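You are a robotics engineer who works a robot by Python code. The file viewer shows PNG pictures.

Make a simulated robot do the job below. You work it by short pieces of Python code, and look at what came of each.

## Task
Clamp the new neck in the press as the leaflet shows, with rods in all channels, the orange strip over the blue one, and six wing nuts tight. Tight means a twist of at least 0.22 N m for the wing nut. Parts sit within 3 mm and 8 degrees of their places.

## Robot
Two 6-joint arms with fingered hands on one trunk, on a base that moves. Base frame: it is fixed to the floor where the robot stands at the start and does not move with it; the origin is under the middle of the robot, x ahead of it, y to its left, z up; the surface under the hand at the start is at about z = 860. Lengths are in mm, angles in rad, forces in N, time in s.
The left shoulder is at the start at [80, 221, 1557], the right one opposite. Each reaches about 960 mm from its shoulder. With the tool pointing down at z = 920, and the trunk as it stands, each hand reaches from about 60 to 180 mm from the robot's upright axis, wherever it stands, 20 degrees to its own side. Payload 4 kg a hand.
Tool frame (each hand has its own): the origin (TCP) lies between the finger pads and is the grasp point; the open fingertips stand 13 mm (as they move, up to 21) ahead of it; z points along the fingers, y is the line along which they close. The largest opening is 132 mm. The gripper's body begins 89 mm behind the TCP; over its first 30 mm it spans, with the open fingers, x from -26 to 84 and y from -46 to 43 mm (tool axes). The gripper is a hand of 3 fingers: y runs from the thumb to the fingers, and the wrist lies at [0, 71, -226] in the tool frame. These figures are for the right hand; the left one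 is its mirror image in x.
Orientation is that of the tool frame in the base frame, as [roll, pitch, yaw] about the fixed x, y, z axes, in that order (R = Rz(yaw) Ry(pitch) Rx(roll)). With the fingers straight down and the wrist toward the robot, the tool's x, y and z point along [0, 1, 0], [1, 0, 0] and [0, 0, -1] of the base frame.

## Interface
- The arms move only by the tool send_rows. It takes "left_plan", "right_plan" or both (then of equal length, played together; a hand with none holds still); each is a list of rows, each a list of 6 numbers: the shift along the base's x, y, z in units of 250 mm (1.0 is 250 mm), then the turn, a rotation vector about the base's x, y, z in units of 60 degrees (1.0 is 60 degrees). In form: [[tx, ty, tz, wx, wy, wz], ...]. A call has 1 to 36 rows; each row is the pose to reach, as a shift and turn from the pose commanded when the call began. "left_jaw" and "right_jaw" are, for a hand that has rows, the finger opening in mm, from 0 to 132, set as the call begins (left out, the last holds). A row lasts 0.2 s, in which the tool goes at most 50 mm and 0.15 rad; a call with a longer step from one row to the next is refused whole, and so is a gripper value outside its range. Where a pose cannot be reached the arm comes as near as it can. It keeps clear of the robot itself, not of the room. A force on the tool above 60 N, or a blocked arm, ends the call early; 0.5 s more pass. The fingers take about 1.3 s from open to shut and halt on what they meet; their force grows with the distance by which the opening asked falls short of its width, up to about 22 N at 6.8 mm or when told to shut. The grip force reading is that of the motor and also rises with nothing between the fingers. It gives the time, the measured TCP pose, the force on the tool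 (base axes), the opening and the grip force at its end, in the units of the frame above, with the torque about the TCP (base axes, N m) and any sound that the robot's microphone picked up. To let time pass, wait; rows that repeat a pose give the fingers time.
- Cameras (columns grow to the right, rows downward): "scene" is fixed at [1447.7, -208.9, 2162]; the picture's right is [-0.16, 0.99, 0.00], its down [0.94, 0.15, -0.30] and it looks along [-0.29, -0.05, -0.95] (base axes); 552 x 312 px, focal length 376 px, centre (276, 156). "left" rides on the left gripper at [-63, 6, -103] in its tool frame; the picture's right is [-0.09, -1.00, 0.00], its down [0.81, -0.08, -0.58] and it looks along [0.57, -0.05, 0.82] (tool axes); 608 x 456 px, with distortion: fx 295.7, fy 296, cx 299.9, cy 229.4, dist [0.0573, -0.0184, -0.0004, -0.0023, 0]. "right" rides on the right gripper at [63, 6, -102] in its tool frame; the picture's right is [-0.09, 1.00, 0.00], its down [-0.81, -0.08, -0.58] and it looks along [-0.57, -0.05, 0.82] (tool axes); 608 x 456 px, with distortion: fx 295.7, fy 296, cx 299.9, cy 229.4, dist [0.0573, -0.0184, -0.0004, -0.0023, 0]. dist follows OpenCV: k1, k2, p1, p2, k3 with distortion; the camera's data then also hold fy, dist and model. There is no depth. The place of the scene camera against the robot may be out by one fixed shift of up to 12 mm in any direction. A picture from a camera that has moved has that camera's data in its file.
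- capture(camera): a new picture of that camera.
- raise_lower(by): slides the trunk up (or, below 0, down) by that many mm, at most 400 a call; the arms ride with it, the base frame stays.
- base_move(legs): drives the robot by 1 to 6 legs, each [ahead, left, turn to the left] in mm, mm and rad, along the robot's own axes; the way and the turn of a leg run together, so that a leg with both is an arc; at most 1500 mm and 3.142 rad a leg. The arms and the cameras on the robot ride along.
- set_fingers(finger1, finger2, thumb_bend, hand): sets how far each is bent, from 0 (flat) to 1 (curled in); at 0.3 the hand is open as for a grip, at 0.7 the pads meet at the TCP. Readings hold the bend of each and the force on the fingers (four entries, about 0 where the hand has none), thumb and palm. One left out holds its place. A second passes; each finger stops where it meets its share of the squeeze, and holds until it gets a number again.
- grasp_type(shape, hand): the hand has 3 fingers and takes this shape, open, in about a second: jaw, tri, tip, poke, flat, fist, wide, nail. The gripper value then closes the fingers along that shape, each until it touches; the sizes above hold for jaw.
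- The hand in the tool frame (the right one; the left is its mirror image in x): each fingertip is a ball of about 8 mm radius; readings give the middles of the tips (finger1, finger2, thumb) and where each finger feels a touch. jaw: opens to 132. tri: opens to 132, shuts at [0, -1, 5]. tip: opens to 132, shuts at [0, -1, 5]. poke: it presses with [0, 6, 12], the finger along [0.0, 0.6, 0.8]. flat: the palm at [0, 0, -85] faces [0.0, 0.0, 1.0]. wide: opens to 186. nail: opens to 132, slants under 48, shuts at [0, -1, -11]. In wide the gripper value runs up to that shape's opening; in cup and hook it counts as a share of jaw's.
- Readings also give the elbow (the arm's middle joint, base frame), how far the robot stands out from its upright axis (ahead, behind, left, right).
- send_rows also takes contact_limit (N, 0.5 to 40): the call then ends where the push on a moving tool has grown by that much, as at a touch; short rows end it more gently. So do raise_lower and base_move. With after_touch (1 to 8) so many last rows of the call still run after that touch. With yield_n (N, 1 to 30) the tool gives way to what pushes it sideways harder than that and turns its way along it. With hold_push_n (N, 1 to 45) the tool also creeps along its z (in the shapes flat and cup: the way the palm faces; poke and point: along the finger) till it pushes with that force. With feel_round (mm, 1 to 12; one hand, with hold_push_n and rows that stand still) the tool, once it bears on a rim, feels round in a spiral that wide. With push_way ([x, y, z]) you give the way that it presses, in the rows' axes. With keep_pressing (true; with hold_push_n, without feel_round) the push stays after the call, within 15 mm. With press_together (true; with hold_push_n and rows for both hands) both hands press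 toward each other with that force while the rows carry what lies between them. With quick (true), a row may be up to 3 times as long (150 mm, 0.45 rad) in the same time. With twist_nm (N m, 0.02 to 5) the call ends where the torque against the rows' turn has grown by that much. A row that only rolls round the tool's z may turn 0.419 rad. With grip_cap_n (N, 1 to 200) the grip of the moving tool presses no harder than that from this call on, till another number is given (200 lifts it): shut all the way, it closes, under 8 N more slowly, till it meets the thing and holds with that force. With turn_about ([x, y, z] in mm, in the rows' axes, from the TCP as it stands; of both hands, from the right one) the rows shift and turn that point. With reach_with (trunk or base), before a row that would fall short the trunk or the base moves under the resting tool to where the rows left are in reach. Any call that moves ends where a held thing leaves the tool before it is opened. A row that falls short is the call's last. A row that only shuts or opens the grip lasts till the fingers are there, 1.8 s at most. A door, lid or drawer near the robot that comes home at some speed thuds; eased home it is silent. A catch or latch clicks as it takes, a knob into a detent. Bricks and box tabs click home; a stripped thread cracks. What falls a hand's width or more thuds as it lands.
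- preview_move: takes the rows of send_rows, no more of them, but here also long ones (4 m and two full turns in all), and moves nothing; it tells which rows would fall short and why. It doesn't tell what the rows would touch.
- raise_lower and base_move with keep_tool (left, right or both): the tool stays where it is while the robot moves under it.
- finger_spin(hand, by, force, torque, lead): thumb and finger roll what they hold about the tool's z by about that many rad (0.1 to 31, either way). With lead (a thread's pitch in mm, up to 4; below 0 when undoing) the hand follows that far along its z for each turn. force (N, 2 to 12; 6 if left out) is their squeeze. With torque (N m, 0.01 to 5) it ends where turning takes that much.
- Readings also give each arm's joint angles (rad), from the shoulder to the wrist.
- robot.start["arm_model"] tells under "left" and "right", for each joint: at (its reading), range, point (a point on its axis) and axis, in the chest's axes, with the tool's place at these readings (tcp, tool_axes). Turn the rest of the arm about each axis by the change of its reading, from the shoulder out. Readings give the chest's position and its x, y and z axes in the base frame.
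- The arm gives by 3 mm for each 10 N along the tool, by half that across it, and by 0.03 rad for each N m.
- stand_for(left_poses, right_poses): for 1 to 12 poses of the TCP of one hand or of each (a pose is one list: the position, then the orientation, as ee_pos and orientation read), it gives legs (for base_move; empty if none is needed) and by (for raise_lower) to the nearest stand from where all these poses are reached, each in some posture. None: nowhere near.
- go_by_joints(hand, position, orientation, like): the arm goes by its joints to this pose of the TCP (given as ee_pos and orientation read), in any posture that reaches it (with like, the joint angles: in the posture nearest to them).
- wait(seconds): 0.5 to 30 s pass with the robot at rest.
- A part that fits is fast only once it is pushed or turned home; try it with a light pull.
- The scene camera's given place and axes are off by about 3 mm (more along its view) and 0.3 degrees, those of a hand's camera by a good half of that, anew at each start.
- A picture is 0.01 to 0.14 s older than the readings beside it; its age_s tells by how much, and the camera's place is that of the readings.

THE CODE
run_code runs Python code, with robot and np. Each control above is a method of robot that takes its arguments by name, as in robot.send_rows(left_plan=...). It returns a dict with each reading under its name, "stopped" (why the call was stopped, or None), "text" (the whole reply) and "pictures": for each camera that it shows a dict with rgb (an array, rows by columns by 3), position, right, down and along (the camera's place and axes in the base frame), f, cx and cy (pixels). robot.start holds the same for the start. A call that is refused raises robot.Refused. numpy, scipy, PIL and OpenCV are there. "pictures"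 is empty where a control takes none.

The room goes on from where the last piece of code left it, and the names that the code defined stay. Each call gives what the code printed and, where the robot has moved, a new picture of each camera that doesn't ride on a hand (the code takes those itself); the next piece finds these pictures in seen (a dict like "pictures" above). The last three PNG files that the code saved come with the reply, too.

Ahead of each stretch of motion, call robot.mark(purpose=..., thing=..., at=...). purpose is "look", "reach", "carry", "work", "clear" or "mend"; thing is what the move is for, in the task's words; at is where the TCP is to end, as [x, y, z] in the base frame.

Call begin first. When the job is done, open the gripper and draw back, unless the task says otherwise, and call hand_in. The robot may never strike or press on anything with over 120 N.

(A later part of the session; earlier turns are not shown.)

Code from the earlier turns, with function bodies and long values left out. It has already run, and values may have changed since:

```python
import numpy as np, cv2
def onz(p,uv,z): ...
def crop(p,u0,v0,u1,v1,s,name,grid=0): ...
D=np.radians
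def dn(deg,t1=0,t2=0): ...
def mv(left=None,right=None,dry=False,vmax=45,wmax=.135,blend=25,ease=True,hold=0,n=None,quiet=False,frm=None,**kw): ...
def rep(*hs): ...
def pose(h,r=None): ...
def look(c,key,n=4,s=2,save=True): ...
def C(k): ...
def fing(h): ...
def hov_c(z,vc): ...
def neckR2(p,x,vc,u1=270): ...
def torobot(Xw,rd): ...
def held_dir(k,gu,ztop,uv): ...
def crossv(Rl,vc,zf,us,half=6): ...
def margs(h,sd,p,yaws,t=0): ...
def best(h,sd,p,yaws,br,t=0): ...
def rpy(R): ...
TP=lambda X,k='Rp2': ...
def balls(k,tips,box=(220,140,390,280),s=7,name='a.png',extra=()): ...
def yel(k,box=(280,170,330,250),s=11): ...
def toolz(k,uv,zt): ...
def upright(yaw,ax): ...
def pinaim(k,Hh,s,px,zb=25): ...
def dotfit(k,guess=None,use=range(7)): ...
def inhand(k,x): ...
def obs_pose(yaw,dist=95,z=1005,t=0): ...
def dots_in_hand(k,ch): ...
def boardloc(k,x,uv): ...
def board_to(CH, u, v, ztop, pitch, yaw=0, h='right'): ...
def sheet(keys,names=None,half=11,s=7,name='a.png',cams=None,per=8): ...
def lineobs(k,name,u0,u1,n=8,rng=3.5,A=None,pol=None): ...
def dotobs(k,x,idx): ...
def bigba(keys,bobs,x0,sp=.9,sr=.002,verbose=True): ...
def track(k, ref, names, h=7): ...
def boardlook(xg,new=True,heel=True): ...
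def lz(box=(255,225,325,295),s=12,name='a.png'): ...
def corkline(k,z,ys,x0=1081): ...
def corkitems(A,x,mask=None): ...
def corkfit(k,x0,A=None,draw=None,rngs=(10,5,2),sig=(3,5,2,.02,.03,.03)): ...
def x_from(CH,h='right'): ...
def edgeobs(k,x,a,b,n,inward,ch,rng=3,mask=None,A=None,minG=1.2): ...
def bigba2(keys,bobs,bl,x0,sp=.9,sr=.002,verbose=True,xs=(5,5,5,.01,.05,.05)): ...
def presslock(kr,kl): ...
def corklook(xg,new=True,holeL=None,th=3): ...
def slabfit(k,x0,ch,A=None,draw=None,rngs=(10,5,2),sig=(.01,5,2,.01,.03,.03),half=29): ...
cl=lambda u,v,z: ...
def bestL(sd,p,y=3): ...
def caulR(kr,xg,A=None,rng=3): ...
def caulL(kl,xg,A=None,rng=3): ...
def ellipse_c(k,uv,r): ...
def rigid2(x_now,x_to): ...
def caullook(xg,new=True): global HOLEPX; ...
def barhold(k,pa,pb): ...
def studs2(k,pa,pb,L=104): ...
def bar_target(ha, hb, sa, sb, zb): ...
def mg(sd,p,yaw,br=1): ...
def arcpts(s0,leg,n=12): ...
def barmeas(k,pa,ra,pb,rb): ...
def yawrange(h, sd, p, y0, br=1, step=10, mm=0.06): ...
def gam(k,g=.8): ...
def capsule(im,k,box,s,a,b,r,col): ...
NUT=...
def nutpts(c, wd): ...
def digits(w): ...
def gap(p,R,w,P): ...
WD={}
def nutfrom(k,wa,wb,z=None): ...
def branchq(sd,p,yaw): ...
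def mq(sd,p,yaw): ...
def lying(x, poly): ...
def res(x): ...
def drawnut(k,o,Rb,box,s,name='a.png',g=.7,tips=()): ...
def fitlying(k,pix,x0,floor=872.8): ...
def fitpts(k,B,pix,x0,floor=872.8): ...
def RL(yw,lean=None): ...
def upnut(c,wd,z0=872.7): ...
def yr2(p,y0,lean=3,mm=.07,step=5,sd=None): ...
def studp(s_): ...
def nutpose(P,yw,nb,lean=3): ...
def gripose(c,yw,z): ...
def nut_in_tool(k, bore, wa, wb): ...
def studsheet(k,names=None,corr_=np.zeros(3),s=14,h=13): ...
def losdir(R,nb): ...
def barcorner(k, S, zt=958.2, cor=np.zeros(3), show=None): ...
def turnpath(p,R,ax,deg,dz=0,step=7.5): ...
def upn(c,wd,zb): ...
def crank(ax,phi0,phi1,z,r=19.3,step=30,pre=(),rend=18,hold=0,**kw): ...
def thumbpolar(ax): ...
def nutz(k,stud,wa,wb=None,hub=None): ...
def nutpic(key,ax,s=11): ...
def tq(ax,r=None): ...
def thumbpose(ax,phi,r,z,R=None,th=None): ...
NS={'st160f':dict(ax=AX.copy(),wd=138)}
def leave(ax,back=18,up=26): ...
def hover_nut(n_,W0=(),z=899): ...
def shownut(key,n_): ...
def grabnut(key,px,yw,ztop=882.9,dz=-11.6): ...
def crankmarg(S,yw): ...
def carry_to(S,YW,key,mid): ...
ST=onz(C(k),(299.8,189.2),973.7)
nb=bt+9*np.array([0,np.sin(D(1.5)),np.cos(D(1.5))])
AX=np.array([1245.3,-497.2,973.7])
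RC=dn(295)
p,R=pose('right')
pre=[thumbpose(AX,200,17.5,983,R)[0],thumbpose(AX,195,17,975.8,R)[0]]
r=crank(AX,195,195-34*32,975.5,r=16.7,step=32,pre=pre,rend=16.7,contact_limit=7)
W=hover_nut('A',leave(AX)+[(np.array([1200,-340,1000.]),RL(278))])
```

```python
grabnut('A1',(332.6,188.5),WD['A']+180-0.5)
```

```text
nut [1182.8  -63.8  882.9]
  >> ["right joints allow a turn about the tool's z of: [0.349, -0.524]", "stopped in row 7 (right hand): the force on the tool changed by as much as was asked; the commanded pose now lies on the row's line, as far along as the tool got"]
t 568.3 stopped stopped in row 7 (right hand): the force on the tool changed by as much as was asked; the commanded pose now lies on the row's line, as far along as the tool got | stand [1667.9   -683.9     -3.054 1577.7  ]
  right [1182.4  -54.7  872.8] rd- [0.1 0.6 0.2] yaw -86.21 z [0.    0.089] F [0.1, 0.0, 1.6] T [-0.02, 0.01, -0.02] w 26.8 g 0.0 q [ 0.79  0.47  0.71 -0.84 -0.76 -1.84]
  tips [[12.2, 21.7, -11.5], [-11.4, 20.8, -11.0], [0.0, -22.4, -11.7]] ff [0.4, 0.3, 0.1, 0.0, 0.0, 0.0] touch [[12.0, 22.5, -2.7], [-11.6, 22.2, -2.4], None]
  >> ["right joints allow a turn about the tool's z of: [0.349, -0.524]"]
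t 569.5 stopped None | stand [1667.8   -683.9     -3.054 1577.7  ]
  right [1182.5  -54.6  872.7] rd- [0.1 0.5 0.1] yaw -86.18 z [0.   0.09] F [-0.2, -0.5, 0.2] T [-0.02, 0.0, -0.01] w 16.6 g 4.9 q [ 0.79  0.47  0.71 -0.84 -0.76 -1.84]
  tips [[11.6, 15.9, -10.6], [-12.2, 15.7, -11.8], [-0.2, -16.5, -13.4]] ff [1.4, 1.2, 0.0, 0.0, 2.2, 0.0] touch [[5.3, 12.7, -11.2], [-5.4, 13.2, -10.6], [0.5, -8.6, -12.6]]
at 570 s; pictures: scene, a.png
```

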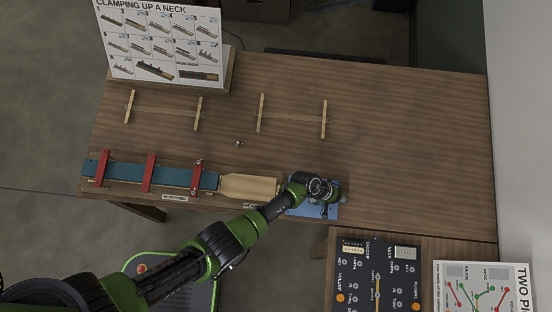

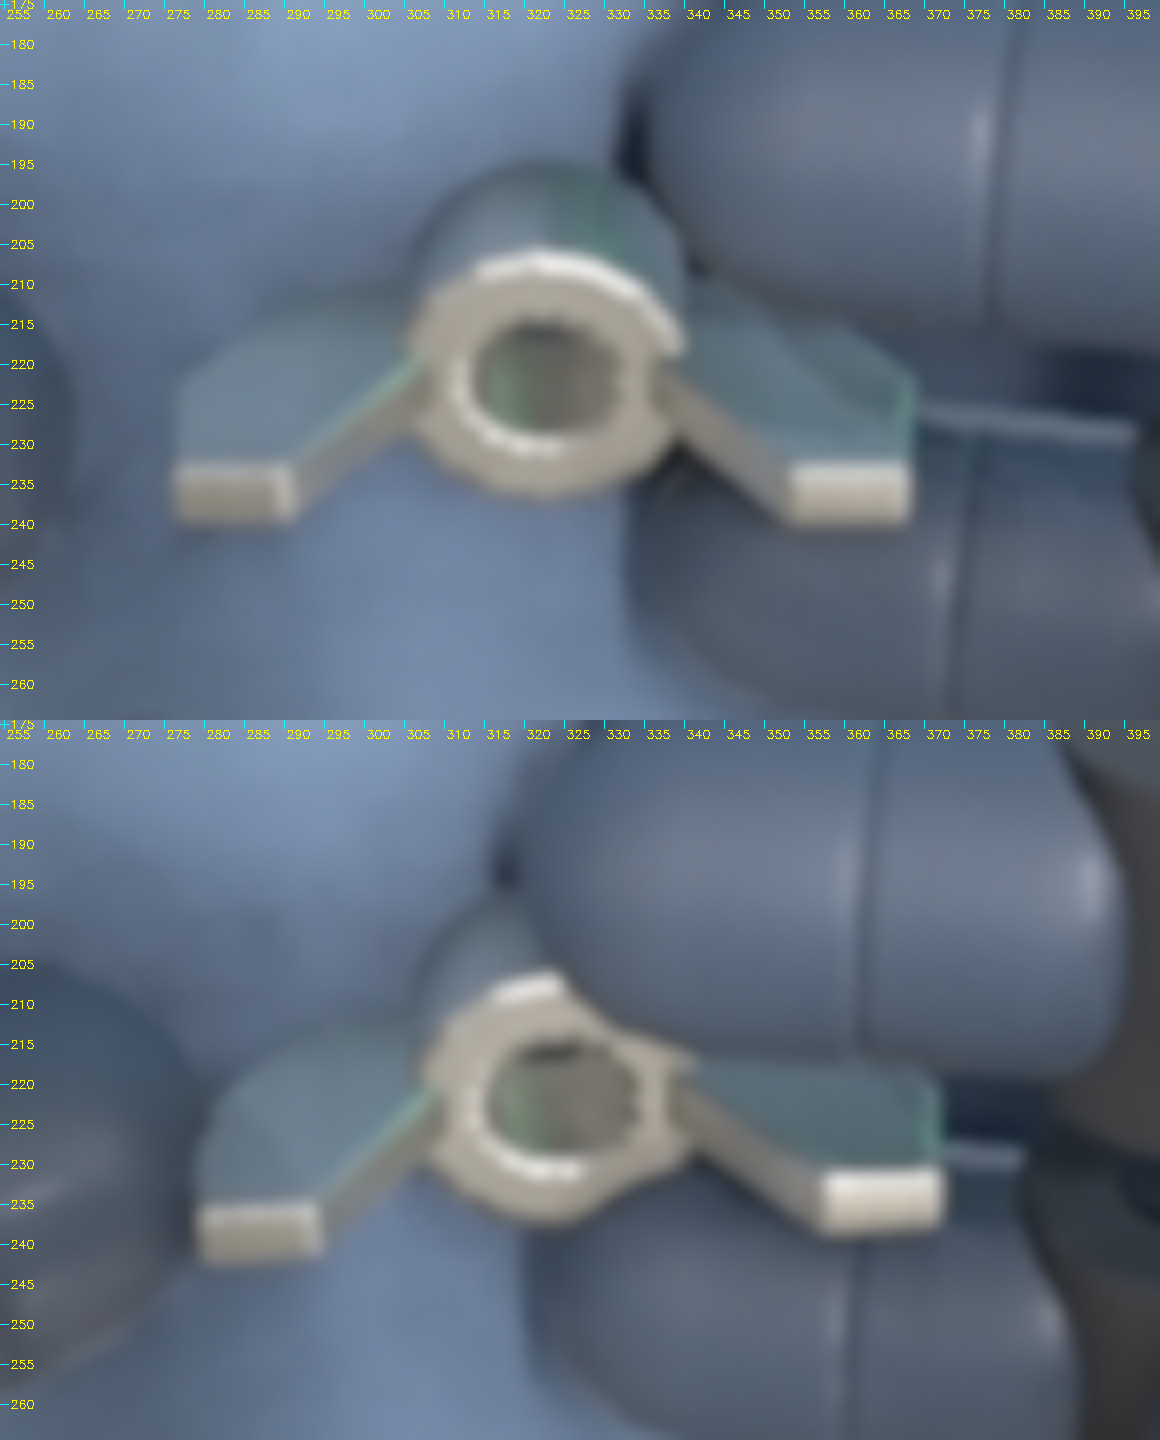

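```python
print(studp('st0f'))
carry_to('st0f',300,'A2',[(np.array([1178,-200,985.]),RL(280,3)),(np.array([1160,-480,1008.]),RL(292,1.5))])
```

```text
[1149.14503259 -661.92675702  974.        ]
  plan right n 18 minmarg 0.32 maxdq 0.24 elbowz 1202 err 0.0 q end [-0.51  0.21  1.45 -0.73 -1.69 -1.58] elbow [1472. -536. 1219.]
  >> ["right joints allow a turn about the tool's z of: [0.524, -1.396]"]
t 574.2 stopped None | stand [1668.6   -685.2     -3.054 1577.4  ]
  right [1147.2 -663.7  991.5] rd- [ 0.3 -0.1  0.7] yaw -60.53 z [-0.014  0.017] F [0.2, 0.5, 0.6] T [0.03, 0.03, 0.02] w 15.1 g 6.6 q [-0.5   0.22  1.45 -0.72 -1.69 -1.58]
  tips [[11.7, 14.6, -11.2], [-11.7, 15.1, -12.0], [0.1, -15.1, -12.9]] ff [2.0, 2.0, 0.0, 0.1, 3.1, 0.0] touch [[7.1, 11.9, -11.6], [-5.3, 12.7, -12.4], [0.1, -8.1, -14.2]]
st0f [298.9 184.5]
st-160f [576.5 283.3]
at 574 s; pictures: scene, b.png, a.png
```

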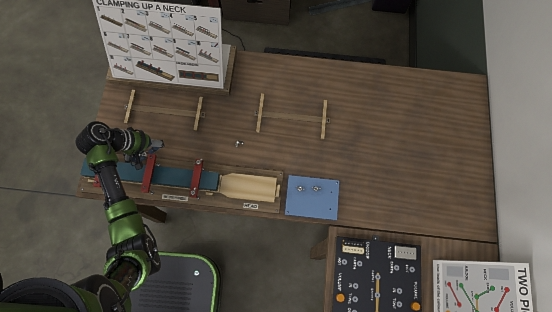

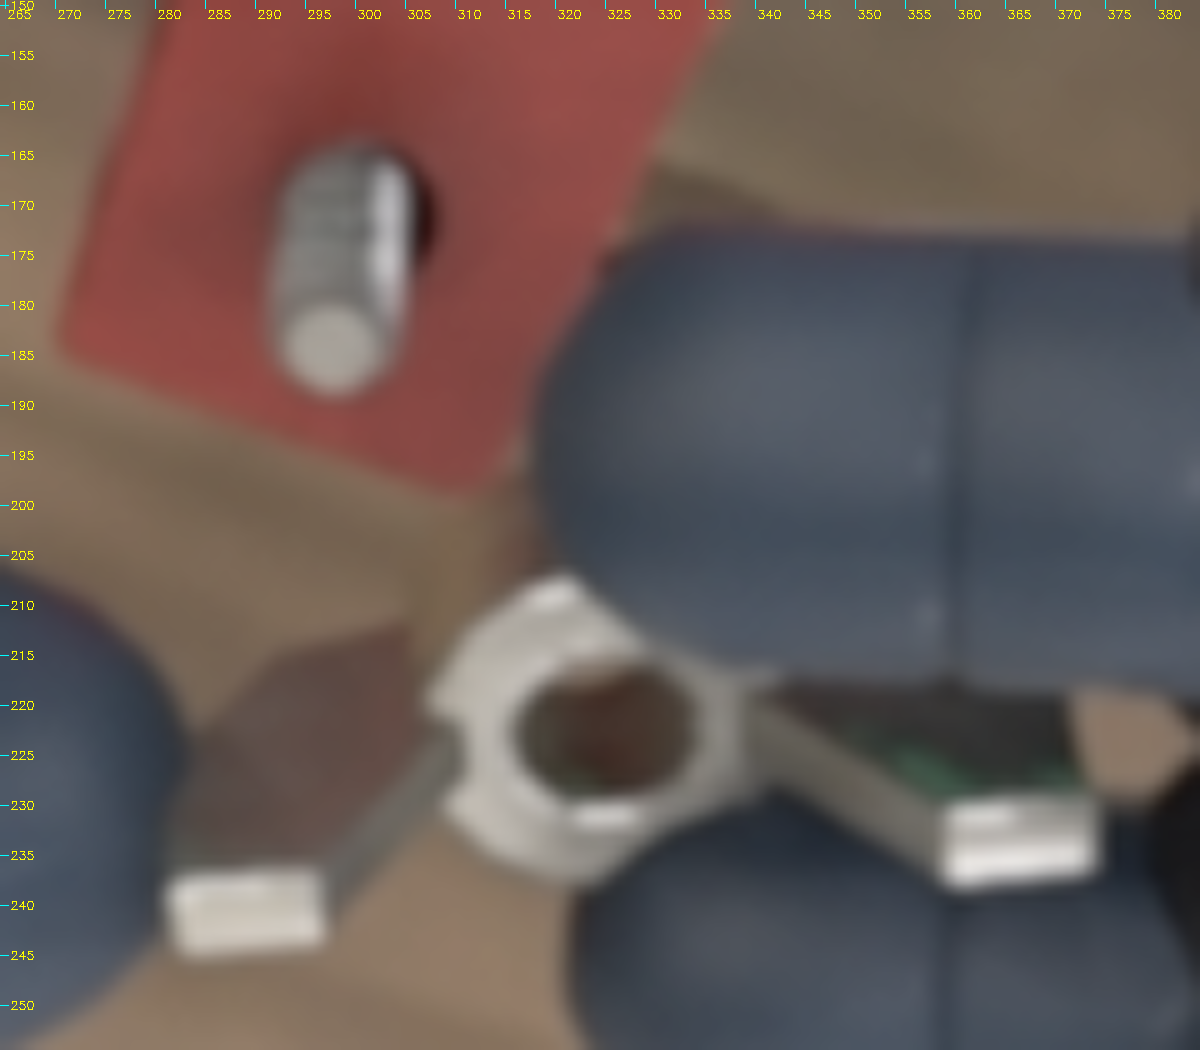

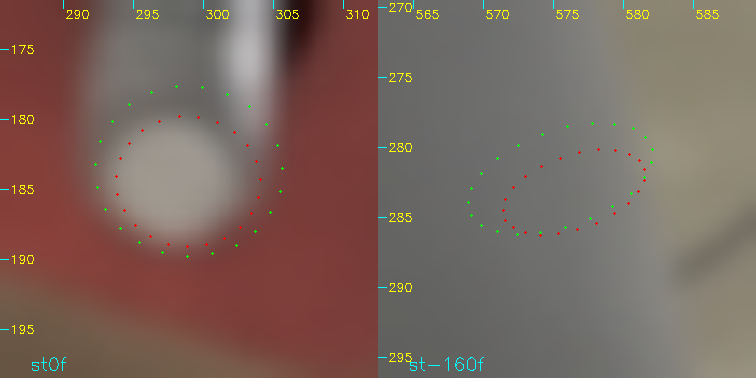

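```python
def place(k_,spx,bpx,YW,key):
    global ST,nb
    ST=onz(C(k_),spx,973.7);bt=toolz(k_,bpx,-11);nb=bt+9*np.array([0,np.sin(D(1.5)),np.cos(D(1.5))]);print('stud',ST.round(2),'nb',nb.round(2))
    R=RL(YW,1.5);tg=ST-R@nb
    mv(right=[(tg+[0,0,9],R),(tg+[0,0,3.5],R)],vmax=7,blend=4,hold=1,quiet=True)
    p,Rm=pose('right');print('base',(p+Rm@nb-ST).round(2));t0=ST-Rm@nb
    mv(right=[(t0+[0,0,1.5],Rm),(t0-[0,0,13],Rm)],vmax=1.6,blend=0.5,contact_limit=1.5,quiet=True);rep('right');fing('right')
    p,Rm=pose('right');print('base',(p+Rm@nb-ST).round(2))
    look('right',key,n=8,save=False);crop(gam(key,.8),265,150,385,255,10,'b.png',5)
place('A2',(297.6,184.4),(325.0,222.4),300,'A3')
```

```text
stud [1148.8  -661.41  973.7 ] nb [ 0.49  9.58 -2.  ]
  >> ["right joints allow a turn about the tool's z of: [0.698, -1.222]"]
base [0.6  0.48 3.66]
  >> ["right joints allow a turn about the tool's z of: [0.698, -1.222]", "stopped in row 6 (right hand): the force on the tool changed by as much as was asked; the commanded pose now lies on the row's line, as far along as the tool got"]
t 577.3 stopped stopped in row 6 (right hand): the force on the tool changed by as much as was asked; the commanded pose now lies on the row's line, as far along as the tool got | stand [1668.6   -685.3     -3.054 1577.4  ]
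  right [1143.8 -652.7  971.1] rd- [0.  0.1 0. ] yaw -60.12 z [-0.013  0.027] F [0.7, -0.4, -0.4] T [0.03, 0.03, 0.0] w 14.6 g 6.6 q [-0.48  0.22  1.4  -0.73 -1.63 -1.56]
  tips [[11.7, 14.6, -11.2], [-12.1, 14.6, -11.1], [0.1, -15.1, -12.9]] ff [3.2, 2.7, 0.0, 0.1, 2.8, 0.1] touch [[6.1, 11.9, -8.6], [-5.4, 12.0, -10.5], [0.6, -7.6, -13.7]]
base [ 0.19  0.56 -0.89]
at 577 s; pictures: scene, b.png
```

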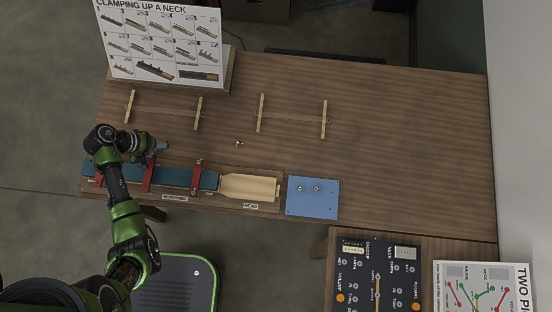

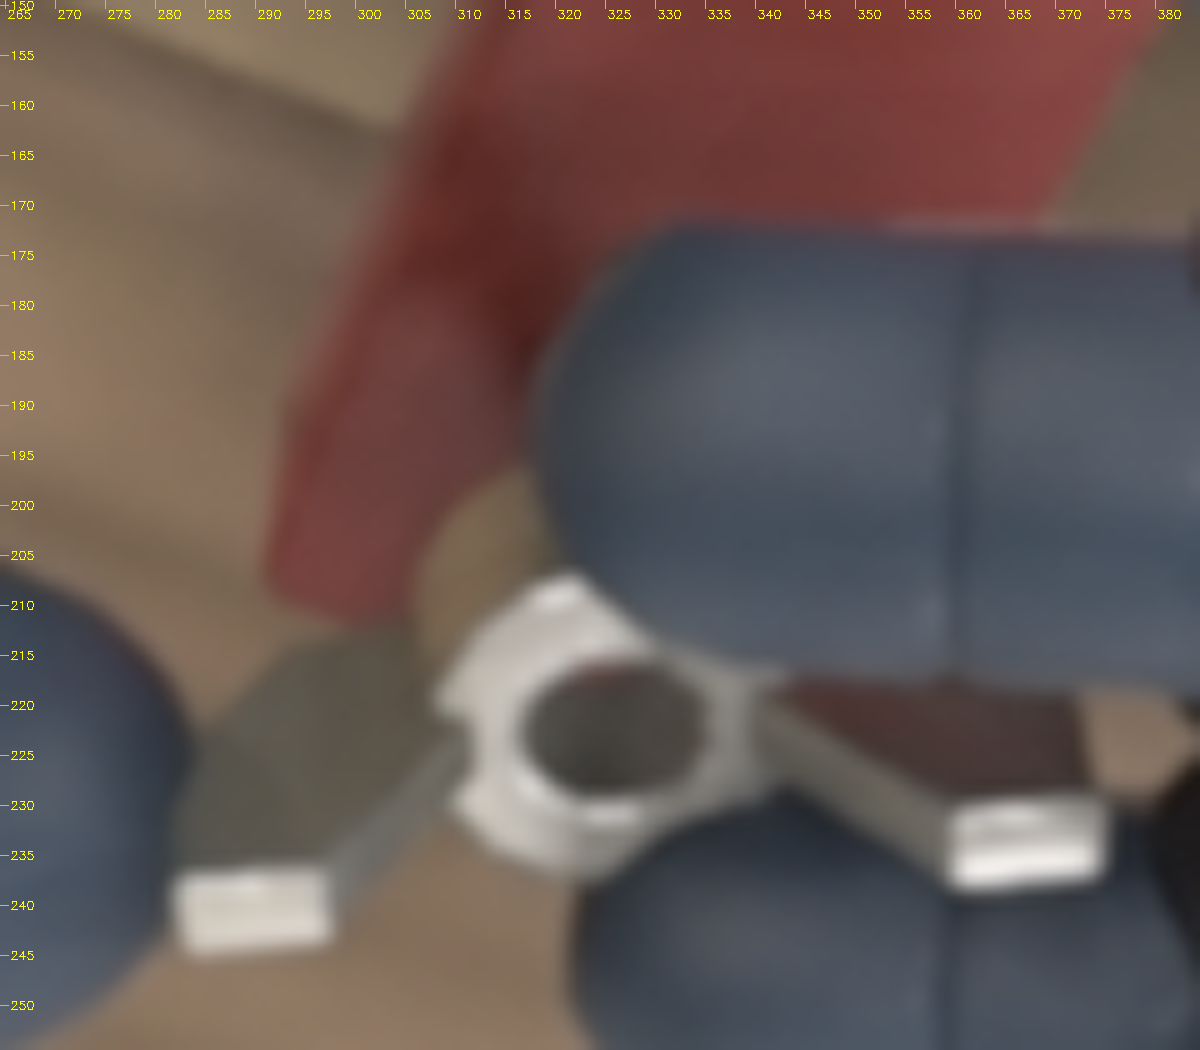

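```python
def sink(dx,dy,key,lim=2.2):
    p,Rm=pose('right');t0=p+Rm[:,0]*dx+Rm[:,1]*dy-[0,0,0.8]
    mv(right=[(t0,Rm),(np.r_[t0[:2],958.8],Rm)],vmax=1.5,blend=0.3,contact_limit=lim,quiet=True);rep('right');fing('right')
    p,Rm=pose('right');print('base',(p+Rm@nb-ST).round(2))
    look('right',key,n=8,save=False);crop(gam(key,.8),265,150,385,255,10,'b.png',5)
sink(0.3,0.5,'A4')
```

```text
>> ["right joints allow a turn about the tool's z of: [0.698, -1.222]", "stopped in row 10 (right hand): the force on the tool changed by as much as was asked; the commanded pose now lies on the row's line, as far along as the tool got"]
t 579.9 stopped stopped in row 10 (right hand): the force on the tool changed by as much as was asked; the commanded pose now lies on the row's line, as far along as the tool got | stand [1668.5   -685.4     -3.054 1577.4  ]
  right [1144.  -653.7  960.4] rd- [-0.9 -0.2  0.5] yaw -60.12 z [-0.013  0.027] F [1.2, -1.3, -1.4] T [-0.07, -0.02, 0.0] w 14.7 g 5.6 q [-0.48  0.22  1.36 -0.73 -1.61 -1.54]
  tips [[11.7, 14.6, -11.2], [-12.1, 14.6, -11.1], [0.1, -15.1, -12.9]] ff [3.9, 4.2, 0.0, 0.0, 3.7, 0.1] touch [[5.8, 10.6, -8.7], [-5.6, 11.0, -7.1], [0.0, -7.6, -12.4]]
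base [  0.41  -0.37 -11.54]
at 580 s; pictures: scene, b.png
```

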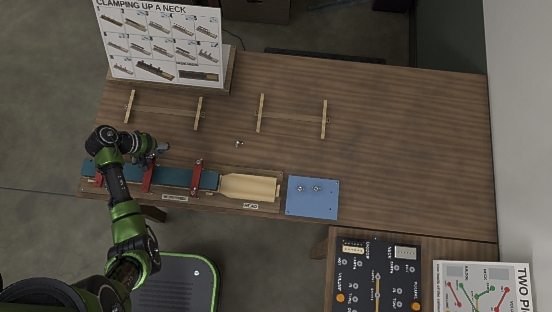

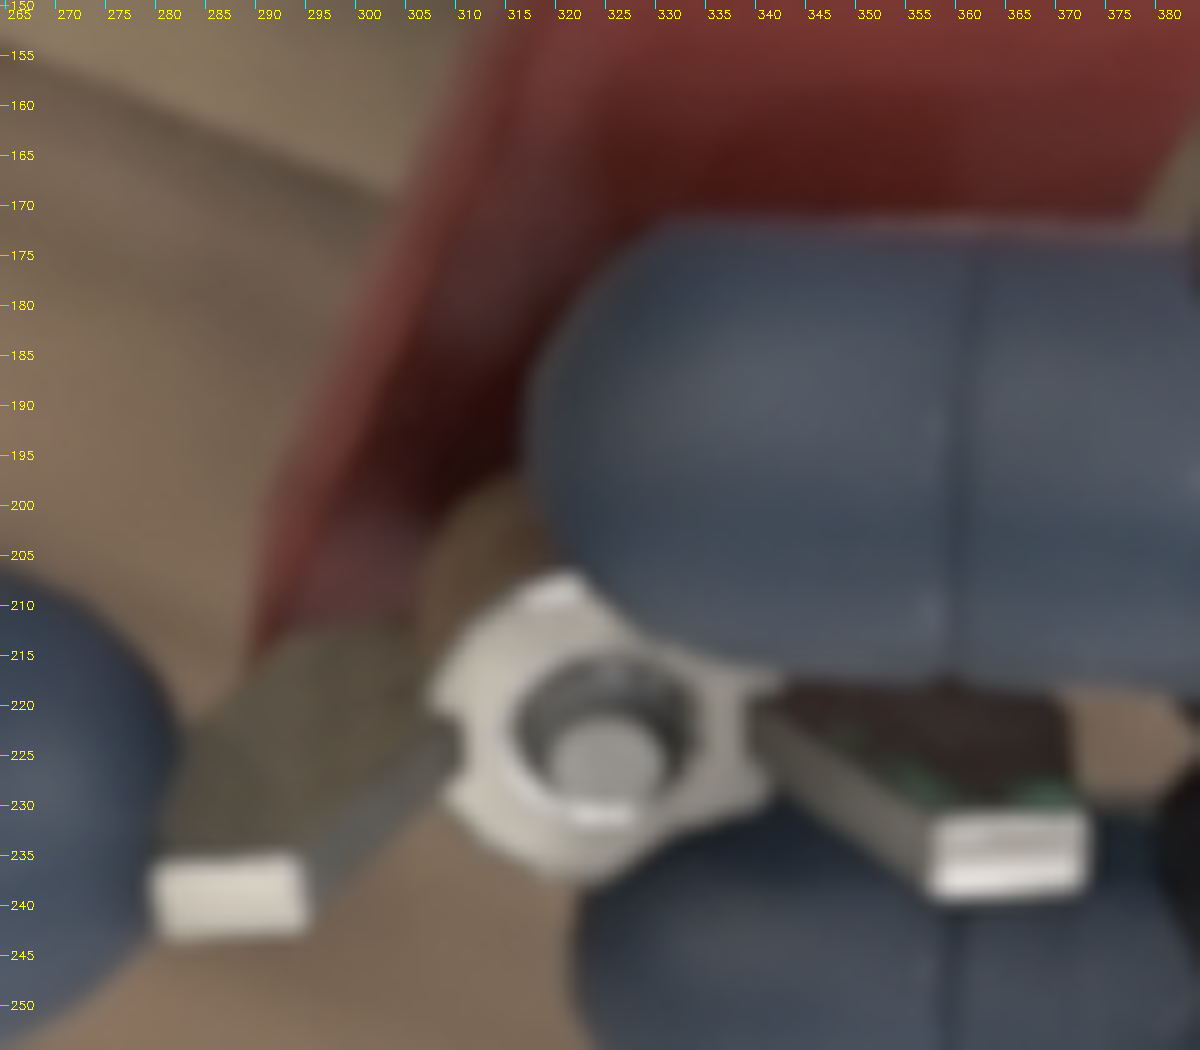

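```python
def letgo(k_,spx,YW,key,dphi=80):
    global AX,RC
    AX=onz(C(k_),spx,973.7);print(AX.round(2),ST.round(2));p,Rm=pose('right');RC=dn(YW);ph=YW-180+dphi
    robot.mark(purpose='work',thing='wing nut',at=list(map(float,thumbpose(AX,ph,17,975.5,RC)[0])))
    mv(right=[(p+[0,0,24],Rm)],right_jaw=30,grip_cap_n=200,pre=1,vmax=14,quiet=True)
    mv(right=[thumbpose(AX,ph,18,992,RC)],right_jaw=90,hold=1,quiet=True);rep('right');fing('right')
    nutpic(key,AX)
letgo('A4',(325.3,226),300,'A5')
```

```text
[1149.33 -661.76  973.7 ] [1148.8  -661.41  973.7 ]
  >> ["right joints allow a turn about the tool's z of: [0.524, -1.222]"]
  >> ["right joints allow a turn about the tool's z of: [0.349, -1.396]"]
t 583.3 stopped None | stand [1668.5   -685.1     -3.054 1577.4  ]
  right [1160.2 -716.1  997.3] rd- [-0.6 -0.2 -0.3] yaw -60.11 z [-0.001 -0.   ] F [-0.1, -0.9, -1.0] T [0.0, 0.01, -0.03] w 89.0 g 0.0 q [-0.6   0.28  1.4  -0.7  -1.75 -1.51]
  tips [[12.0, 52.8, 4.3], [-12.0, 52.9, 5.0], [-0.9, -54.2, 4.2]] ff [0.0, 0.0, 0.0, 0.1, 0.0, 0.0] touch None
[176.74584861 156.50395425]
at 583 s; pictures: scene, b.png
```

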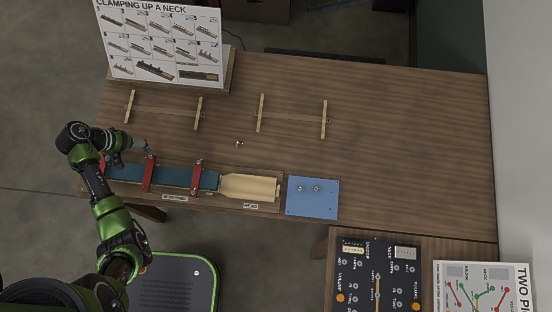

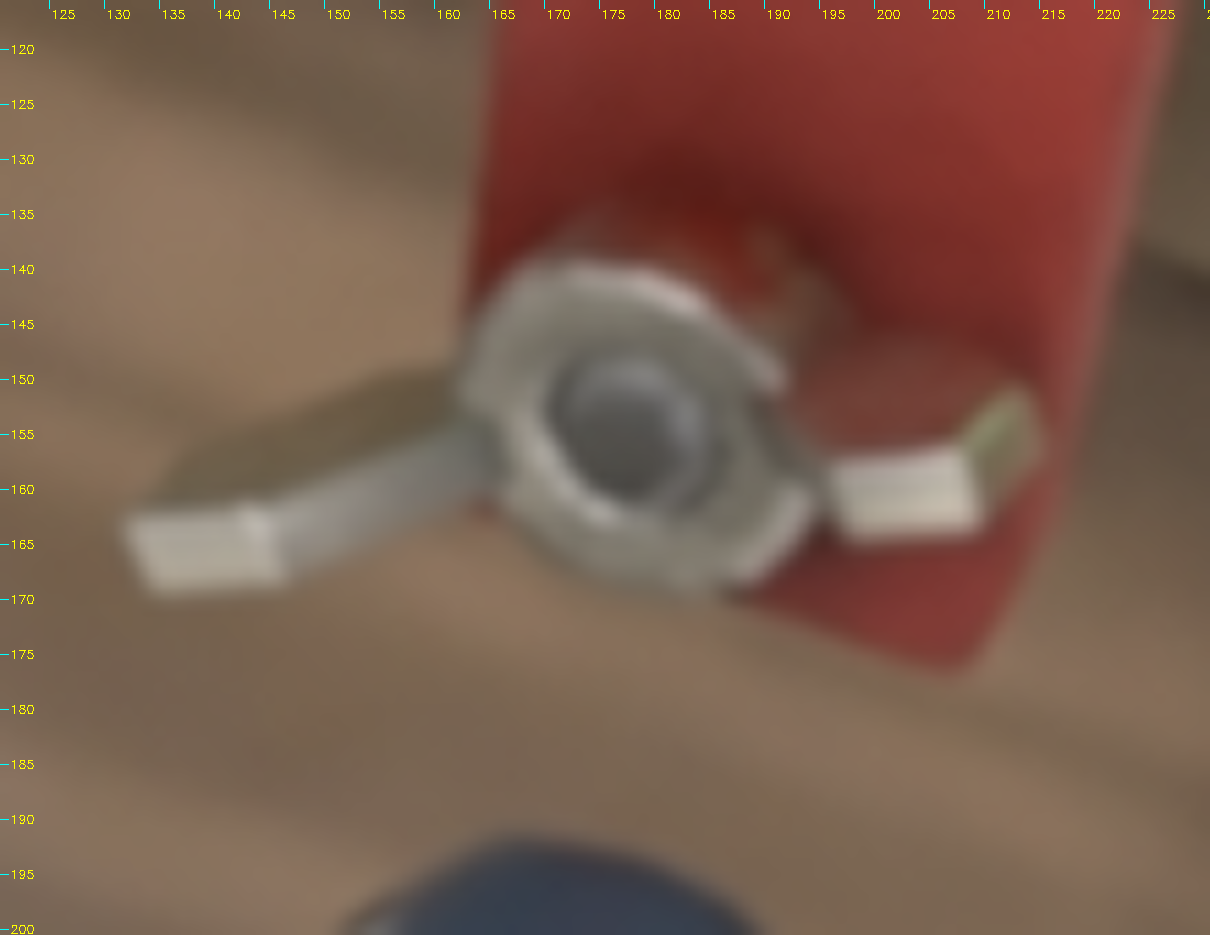

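```python
ax,bz,wd=nutz('A5',(176.5,156.2),(139.3,165.7),(202.7,160.8),(178.3,154.5))
print(thumbpolar(ax),AX)
```

```text
A5 axis [1149.42 -661.64  973.7 ] base z 962.91 dir 119.9 [-0.4 -0.6 -0.3 -0.6 -0.4  0.2]
(np.float64(205.0), np.float64(18.8), np.float64(993.1)) [1149.3294986  -661.76479355  973.7       ]
at 583 s; pictures: none, as the robot has not moved
```

```python
def rundown(ph,turns,key,lim=6):
    p,R=pose('right');n=34 if turns>3.02 else int(np.ceil(turns*360/32))
    pre=[thumbpose(AX,ph+3,17.8,983,R)[0],thumbpose(AX,ph,17,975.8,R)[0]]
    r=crank(AX,ph,ph-turns*360,975.5,r=16.8,step=turns*360/n+1e-6,pre=pre,rend=16.8,contact_limit=lim)
    print(thumbpolar(AX),tq(AX));nutpic(key,AX)
AX=ax.copy()
rundown(200,3.0,'A6')
```

```text
t 597.3 stopped None | stand [1666.7   -687.      -3.054 1577.3  ]
  right [1160.5 -717.2  979.9] rd- [0.2 0.7 0.5] yaw -60.12 z [-0.001 -0.002] F [0.7, -1.8, -0.9] T [0.0, -0.04, 0.01] w 89.8 g 0.1 q [-0.6   0.27  1.35 -0.7  -1.71 -1.48]
  tips [[12.0, 52.8, 4.3], [-12.0, 52.9, 5.0], [-0.9, -54.2, 4.2]] ff [0.0, 0.1, 0.1, 0.0, 2.3, 0.0] touch [None, None, [4.4, -62.6, 5.2]]
(np.float64(208.3), np.float64(19.0), np.float64(975.7)) 0.029
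[158.21651076 172.63001952]
at 598 s; pictures: scene, b.png
```

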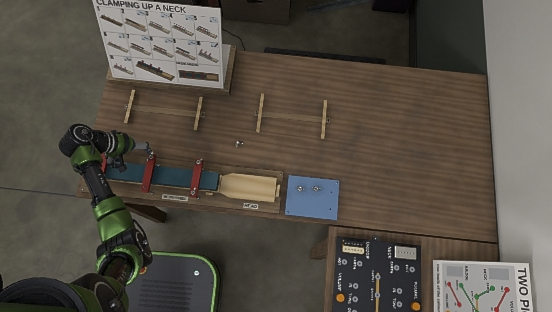

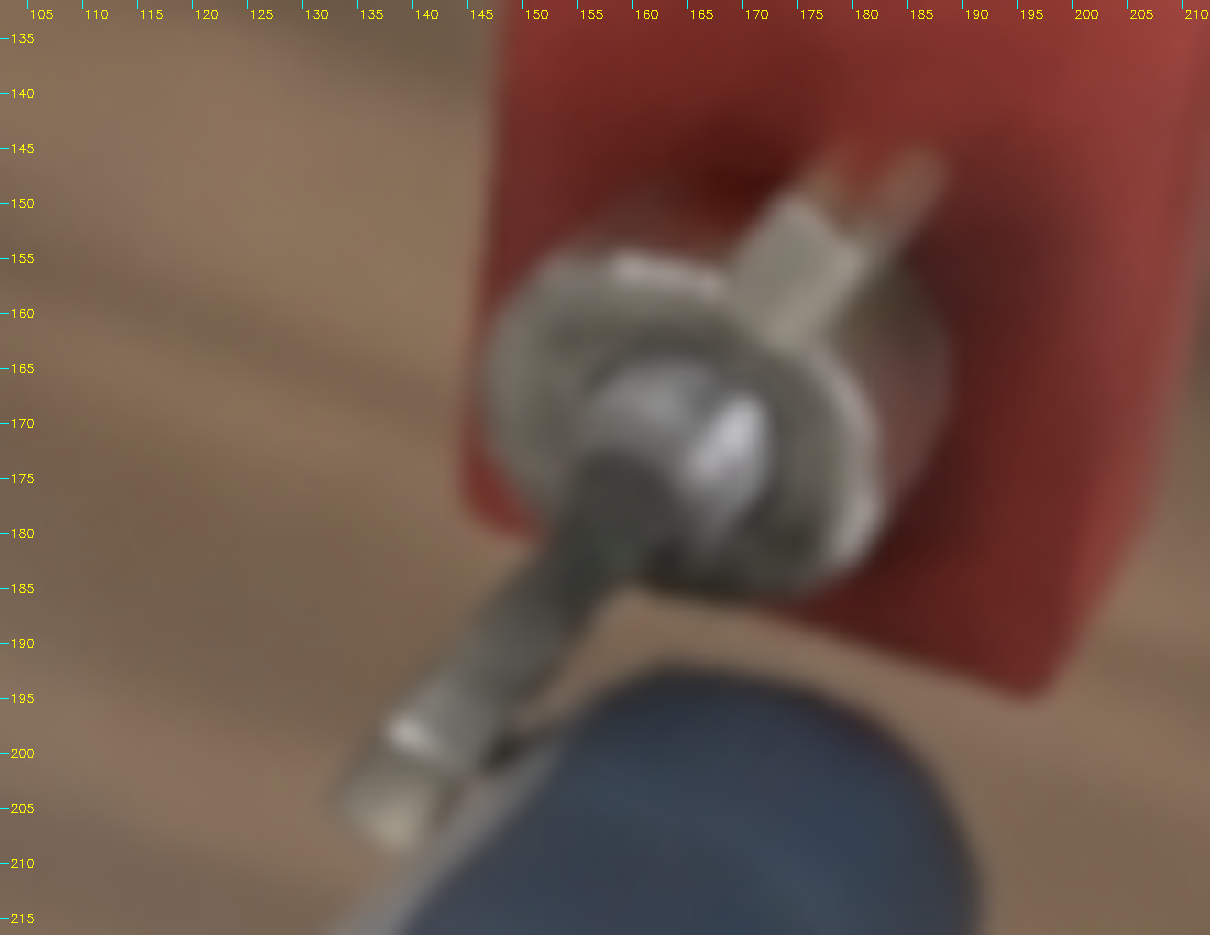

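```python
ax,bz,wd=nutz('A6',(159.0,177.5),(139,203.5),(174.5,156.5),(164.3,170.3))
print(thumbpolar(ax),AX)
```

```text
A6 axis [1147.44 -662.25  973.7 ] base z 958.72 dir 160.9 [ 0.4 -0.9 -0.5  0.5  0.4  0.8]
(np.float64(209.7), np.float64(17.0), np.float64(975.7)) [1149.4240678  -661.64261123  973.7       ]
at 598 s; pictures: none, as the robot has not moved
```

```python
NS['st0f']=dict(ax=np.array([1148.6,-662.0,973.7]),wd=161)
W=hover_nut('D',leave(ax,up=30)+[(np.array([1150,-480,1012.]),RL(285,2)),(np.array([1150,-300,1000.]),RL(272))])
mv(right=W,right_jaw=27,hold=1,blend=25);fing('right')
shownut('D1','D')
```

```text
plan right n 17 minmarg 0.22 maxdq 0.15 elbowz 1205 err 0.0 q end [ 0.61  0.34  0.99 -0.81 -1.09 -1.71] elbow [1428. -393. 1236.]
  >> ["right joints allow a turn about the tool's z of: [1.047, -0.873]"]
t 602.5 stopped None | stand [1666.5   -684.1     -3.054 1577.5  ]
  right [1157.2 -142.   898.8] rd- [0.5 0.2 0.4] yaw -94.80 z [0.01  0.089] F [0.4, -0.3, -0.5] T [0.02, -0.03, 0.02] w 27.0 g 0.0 q [ 0.6   0.34  0.99 -0.81 -1.1  -1.7 ]
  tips [[11.2, 21.4, -10.8], [-12.4, 21.6, -11.2], [-0.3, -23.3, -12.2]] ff [0.0, 0.0, 0.0, 0.1, 0.0, 0.1] touch None
pred [327.1 192.9]
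at 603 s; pictures: scene, a.png
```

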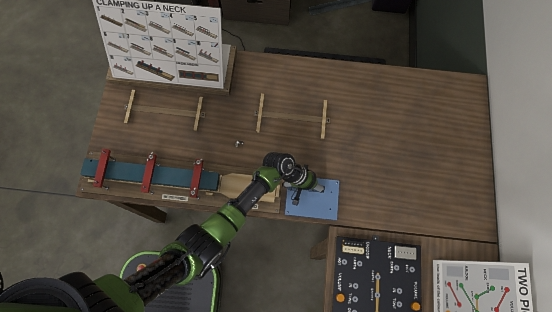

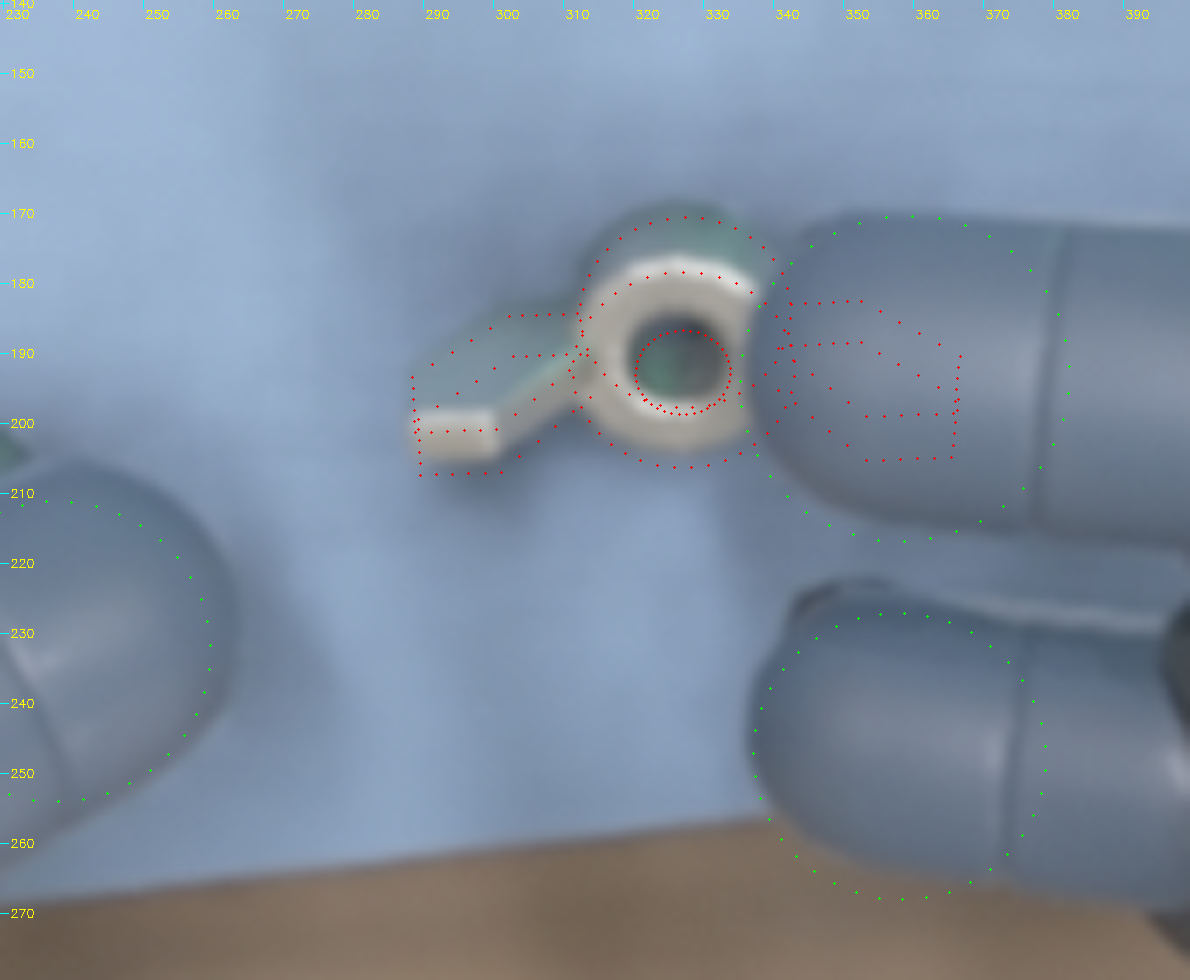

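```python
grabnut('D1',(326.4,190.7),WD['D']+180-0.5)
```

```text
nut [1156.1 -152.2  882.9]
  >> ["right joints allow a turn about the tool's z of: [0.698, -0.873]", "stopped in row 8 (right hand): the force on the tool changed by as much as was asked; the commanded pose now lies on the row's line, as far along as the tool got"]
t 604.9 stopped stopped in row 8 (right hand): the force on the tool changed by as much as was asked; the commanded pose now lies on the row's line, as far along as the tool got | stand [1666.4   -684.      -3.054 1577.5  ]
  right [1154.8 -142.   872.6] rd- [ 0.8  0.3 -1.2] yaw -95.30 z [0.004 0.086] F [1.0, 0.0, 0.0] T [0.01, 0.03, 0.0] w 27.0 g 0.1 q [ 0.6   0.39  0.84 -0.85 -1.03 -1.61]
  tips [[11.2, 21.4, -10.8], [-12.4, 21.6, -11.2], [-0.3, -23.3, -12.2]] ff [0.3, 0.1, 0.1, 0.1, 0.0, 0.0] touch None
  >> ["right joints allow a turn about the tool's z of: [0.698, -0.873]"]
t 606.4 stopped None | stand [1666.5   -684.1     -3.054 1577.5  ]
  right [1154.8 -142.1  872.6] rd- [ 0.8  0.4 -1.2] yaw -95.32 z [0.004 0.086] F [-0.3, 0.6, 0.6] T [0.02, 0.02, 0.01] w 14.8 g 5.8 q [ 0.6   0.39  0.84 -0.85 -1.03 -1.61]
  tips [[11.7, 14.6, -11.2], [-11.3, 13.3, -11.0], [-0.1, -14.8, -12.8]] ff [2.3, 2.4, 0.0, 0.1, 3.8, 0.0] touch [[6.0, 13.3, -11.1], [-5.5, 12.5, -11.0], [0.0, -8.2, -14.2]]
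at 606 s; pictures: scene, a.png
```

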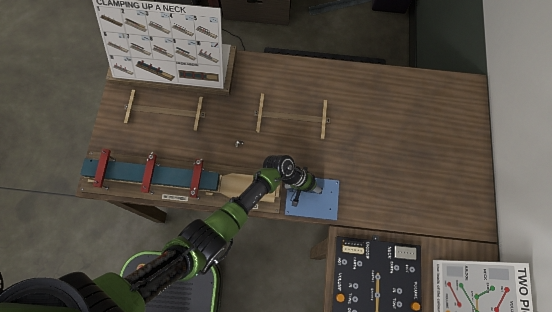

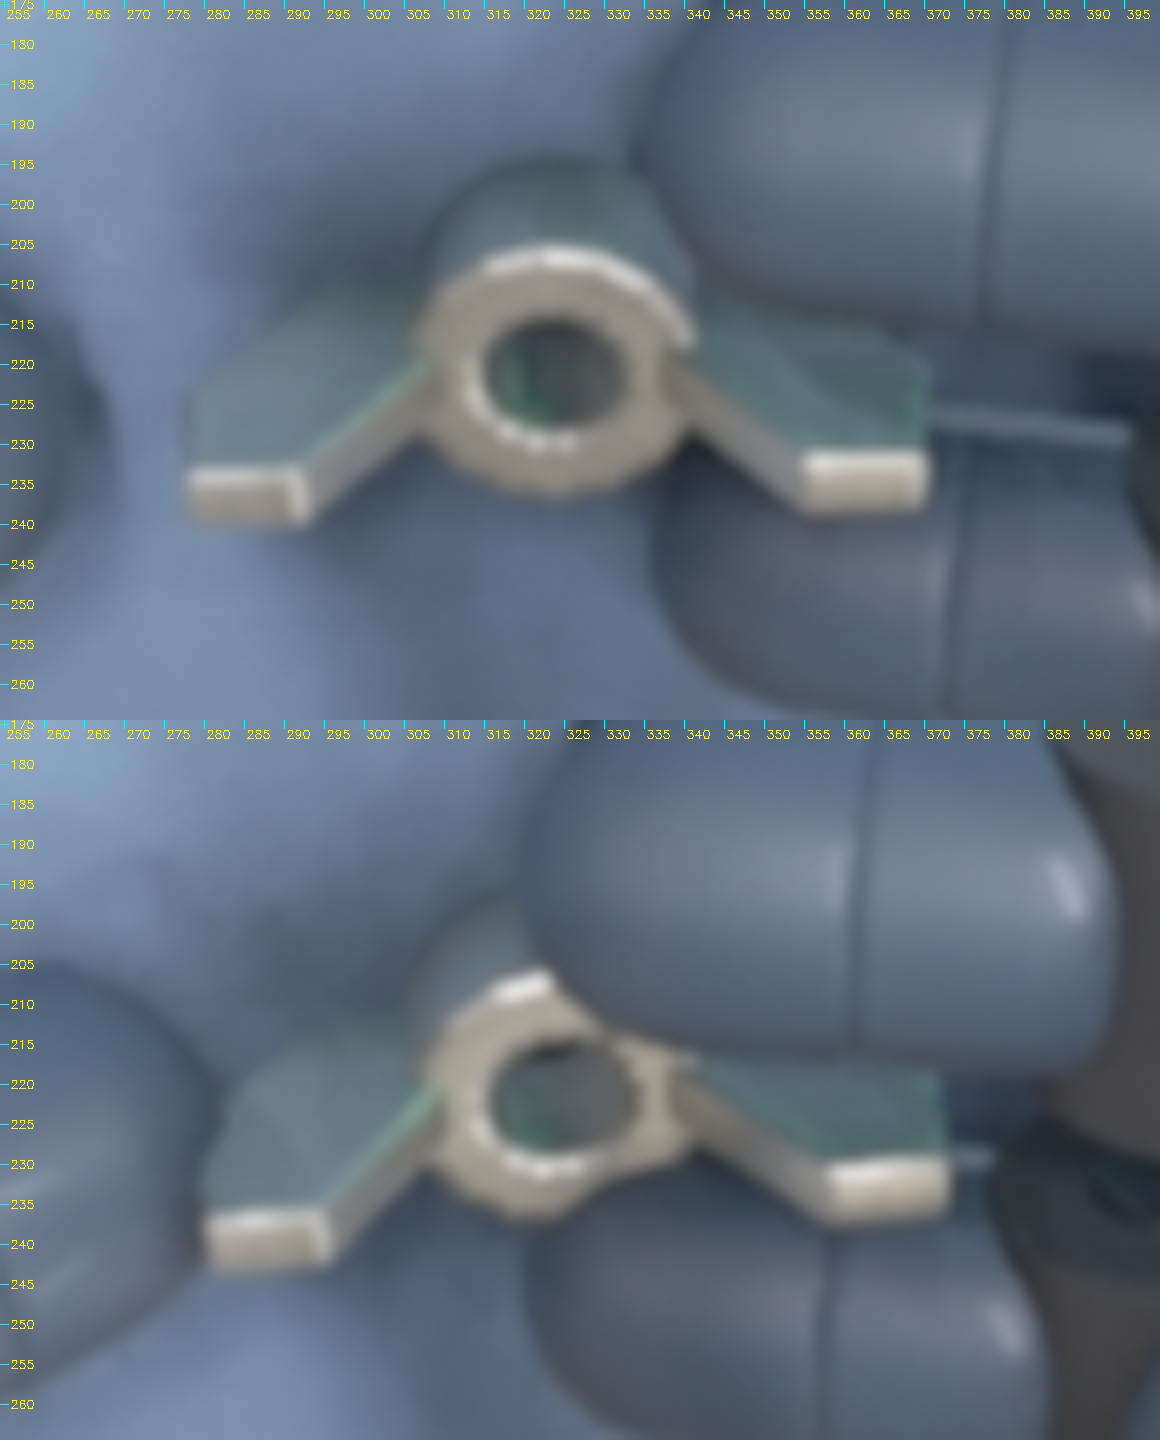

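```python
print(studp('st0n'))
carry_to('st0n',318,'D2',[(np.array([1168,-260,985.]),RL(276,3)),(np.array([1200,-490,1008.]),RL(300,1.5))])
```

```text
[1253.06472149 -656.42295838  974.        ]
  plan right n 16 minmarg 0.38 maxdq 0.23 elbowz 1200 err 0.0 q end [-0.66 -0.08  1.81 -0.72 -1.62 -1.74] elbow [1562. -475. 1200.]
  >> ["right joints allow a turn about the tool's z of: [0.524, -1.047]"]
t 609.9 stopped None | stand [1669.3   -685.      -3.054 1577.2  ]
  right [1254.6 -657.3  990.8] rd- [-0.   0.7  0.2] yaw -41.98 z [-0.017  0.021] F [-0.1, 0.9, -0.5] T [0.04, -0.04, 0.01] w 13.8 g 5.8 q [-0.65 -0.08  1.8  -0.72 -1.62 -1.75]
  tips [[11.7, 14.6, -11.2], [-11.3, 13.3, -11.0], [-0.1, -14.8, -12.8]] ff [2.1, 2.2, 0.0, 0.1, 3.3, 0.0] touch [[5.7, 11.8, -10.9], [-6.5, 12.5, -10.3], [0.0, -8.4, -14.9]]
st0f [187.8 308.1]
st0n [297.3 191.6]
st-160f [369.4 398.5]
st-160n [493.7 338.6]
at 610 s; pictures: scene, b.png, a.png
```

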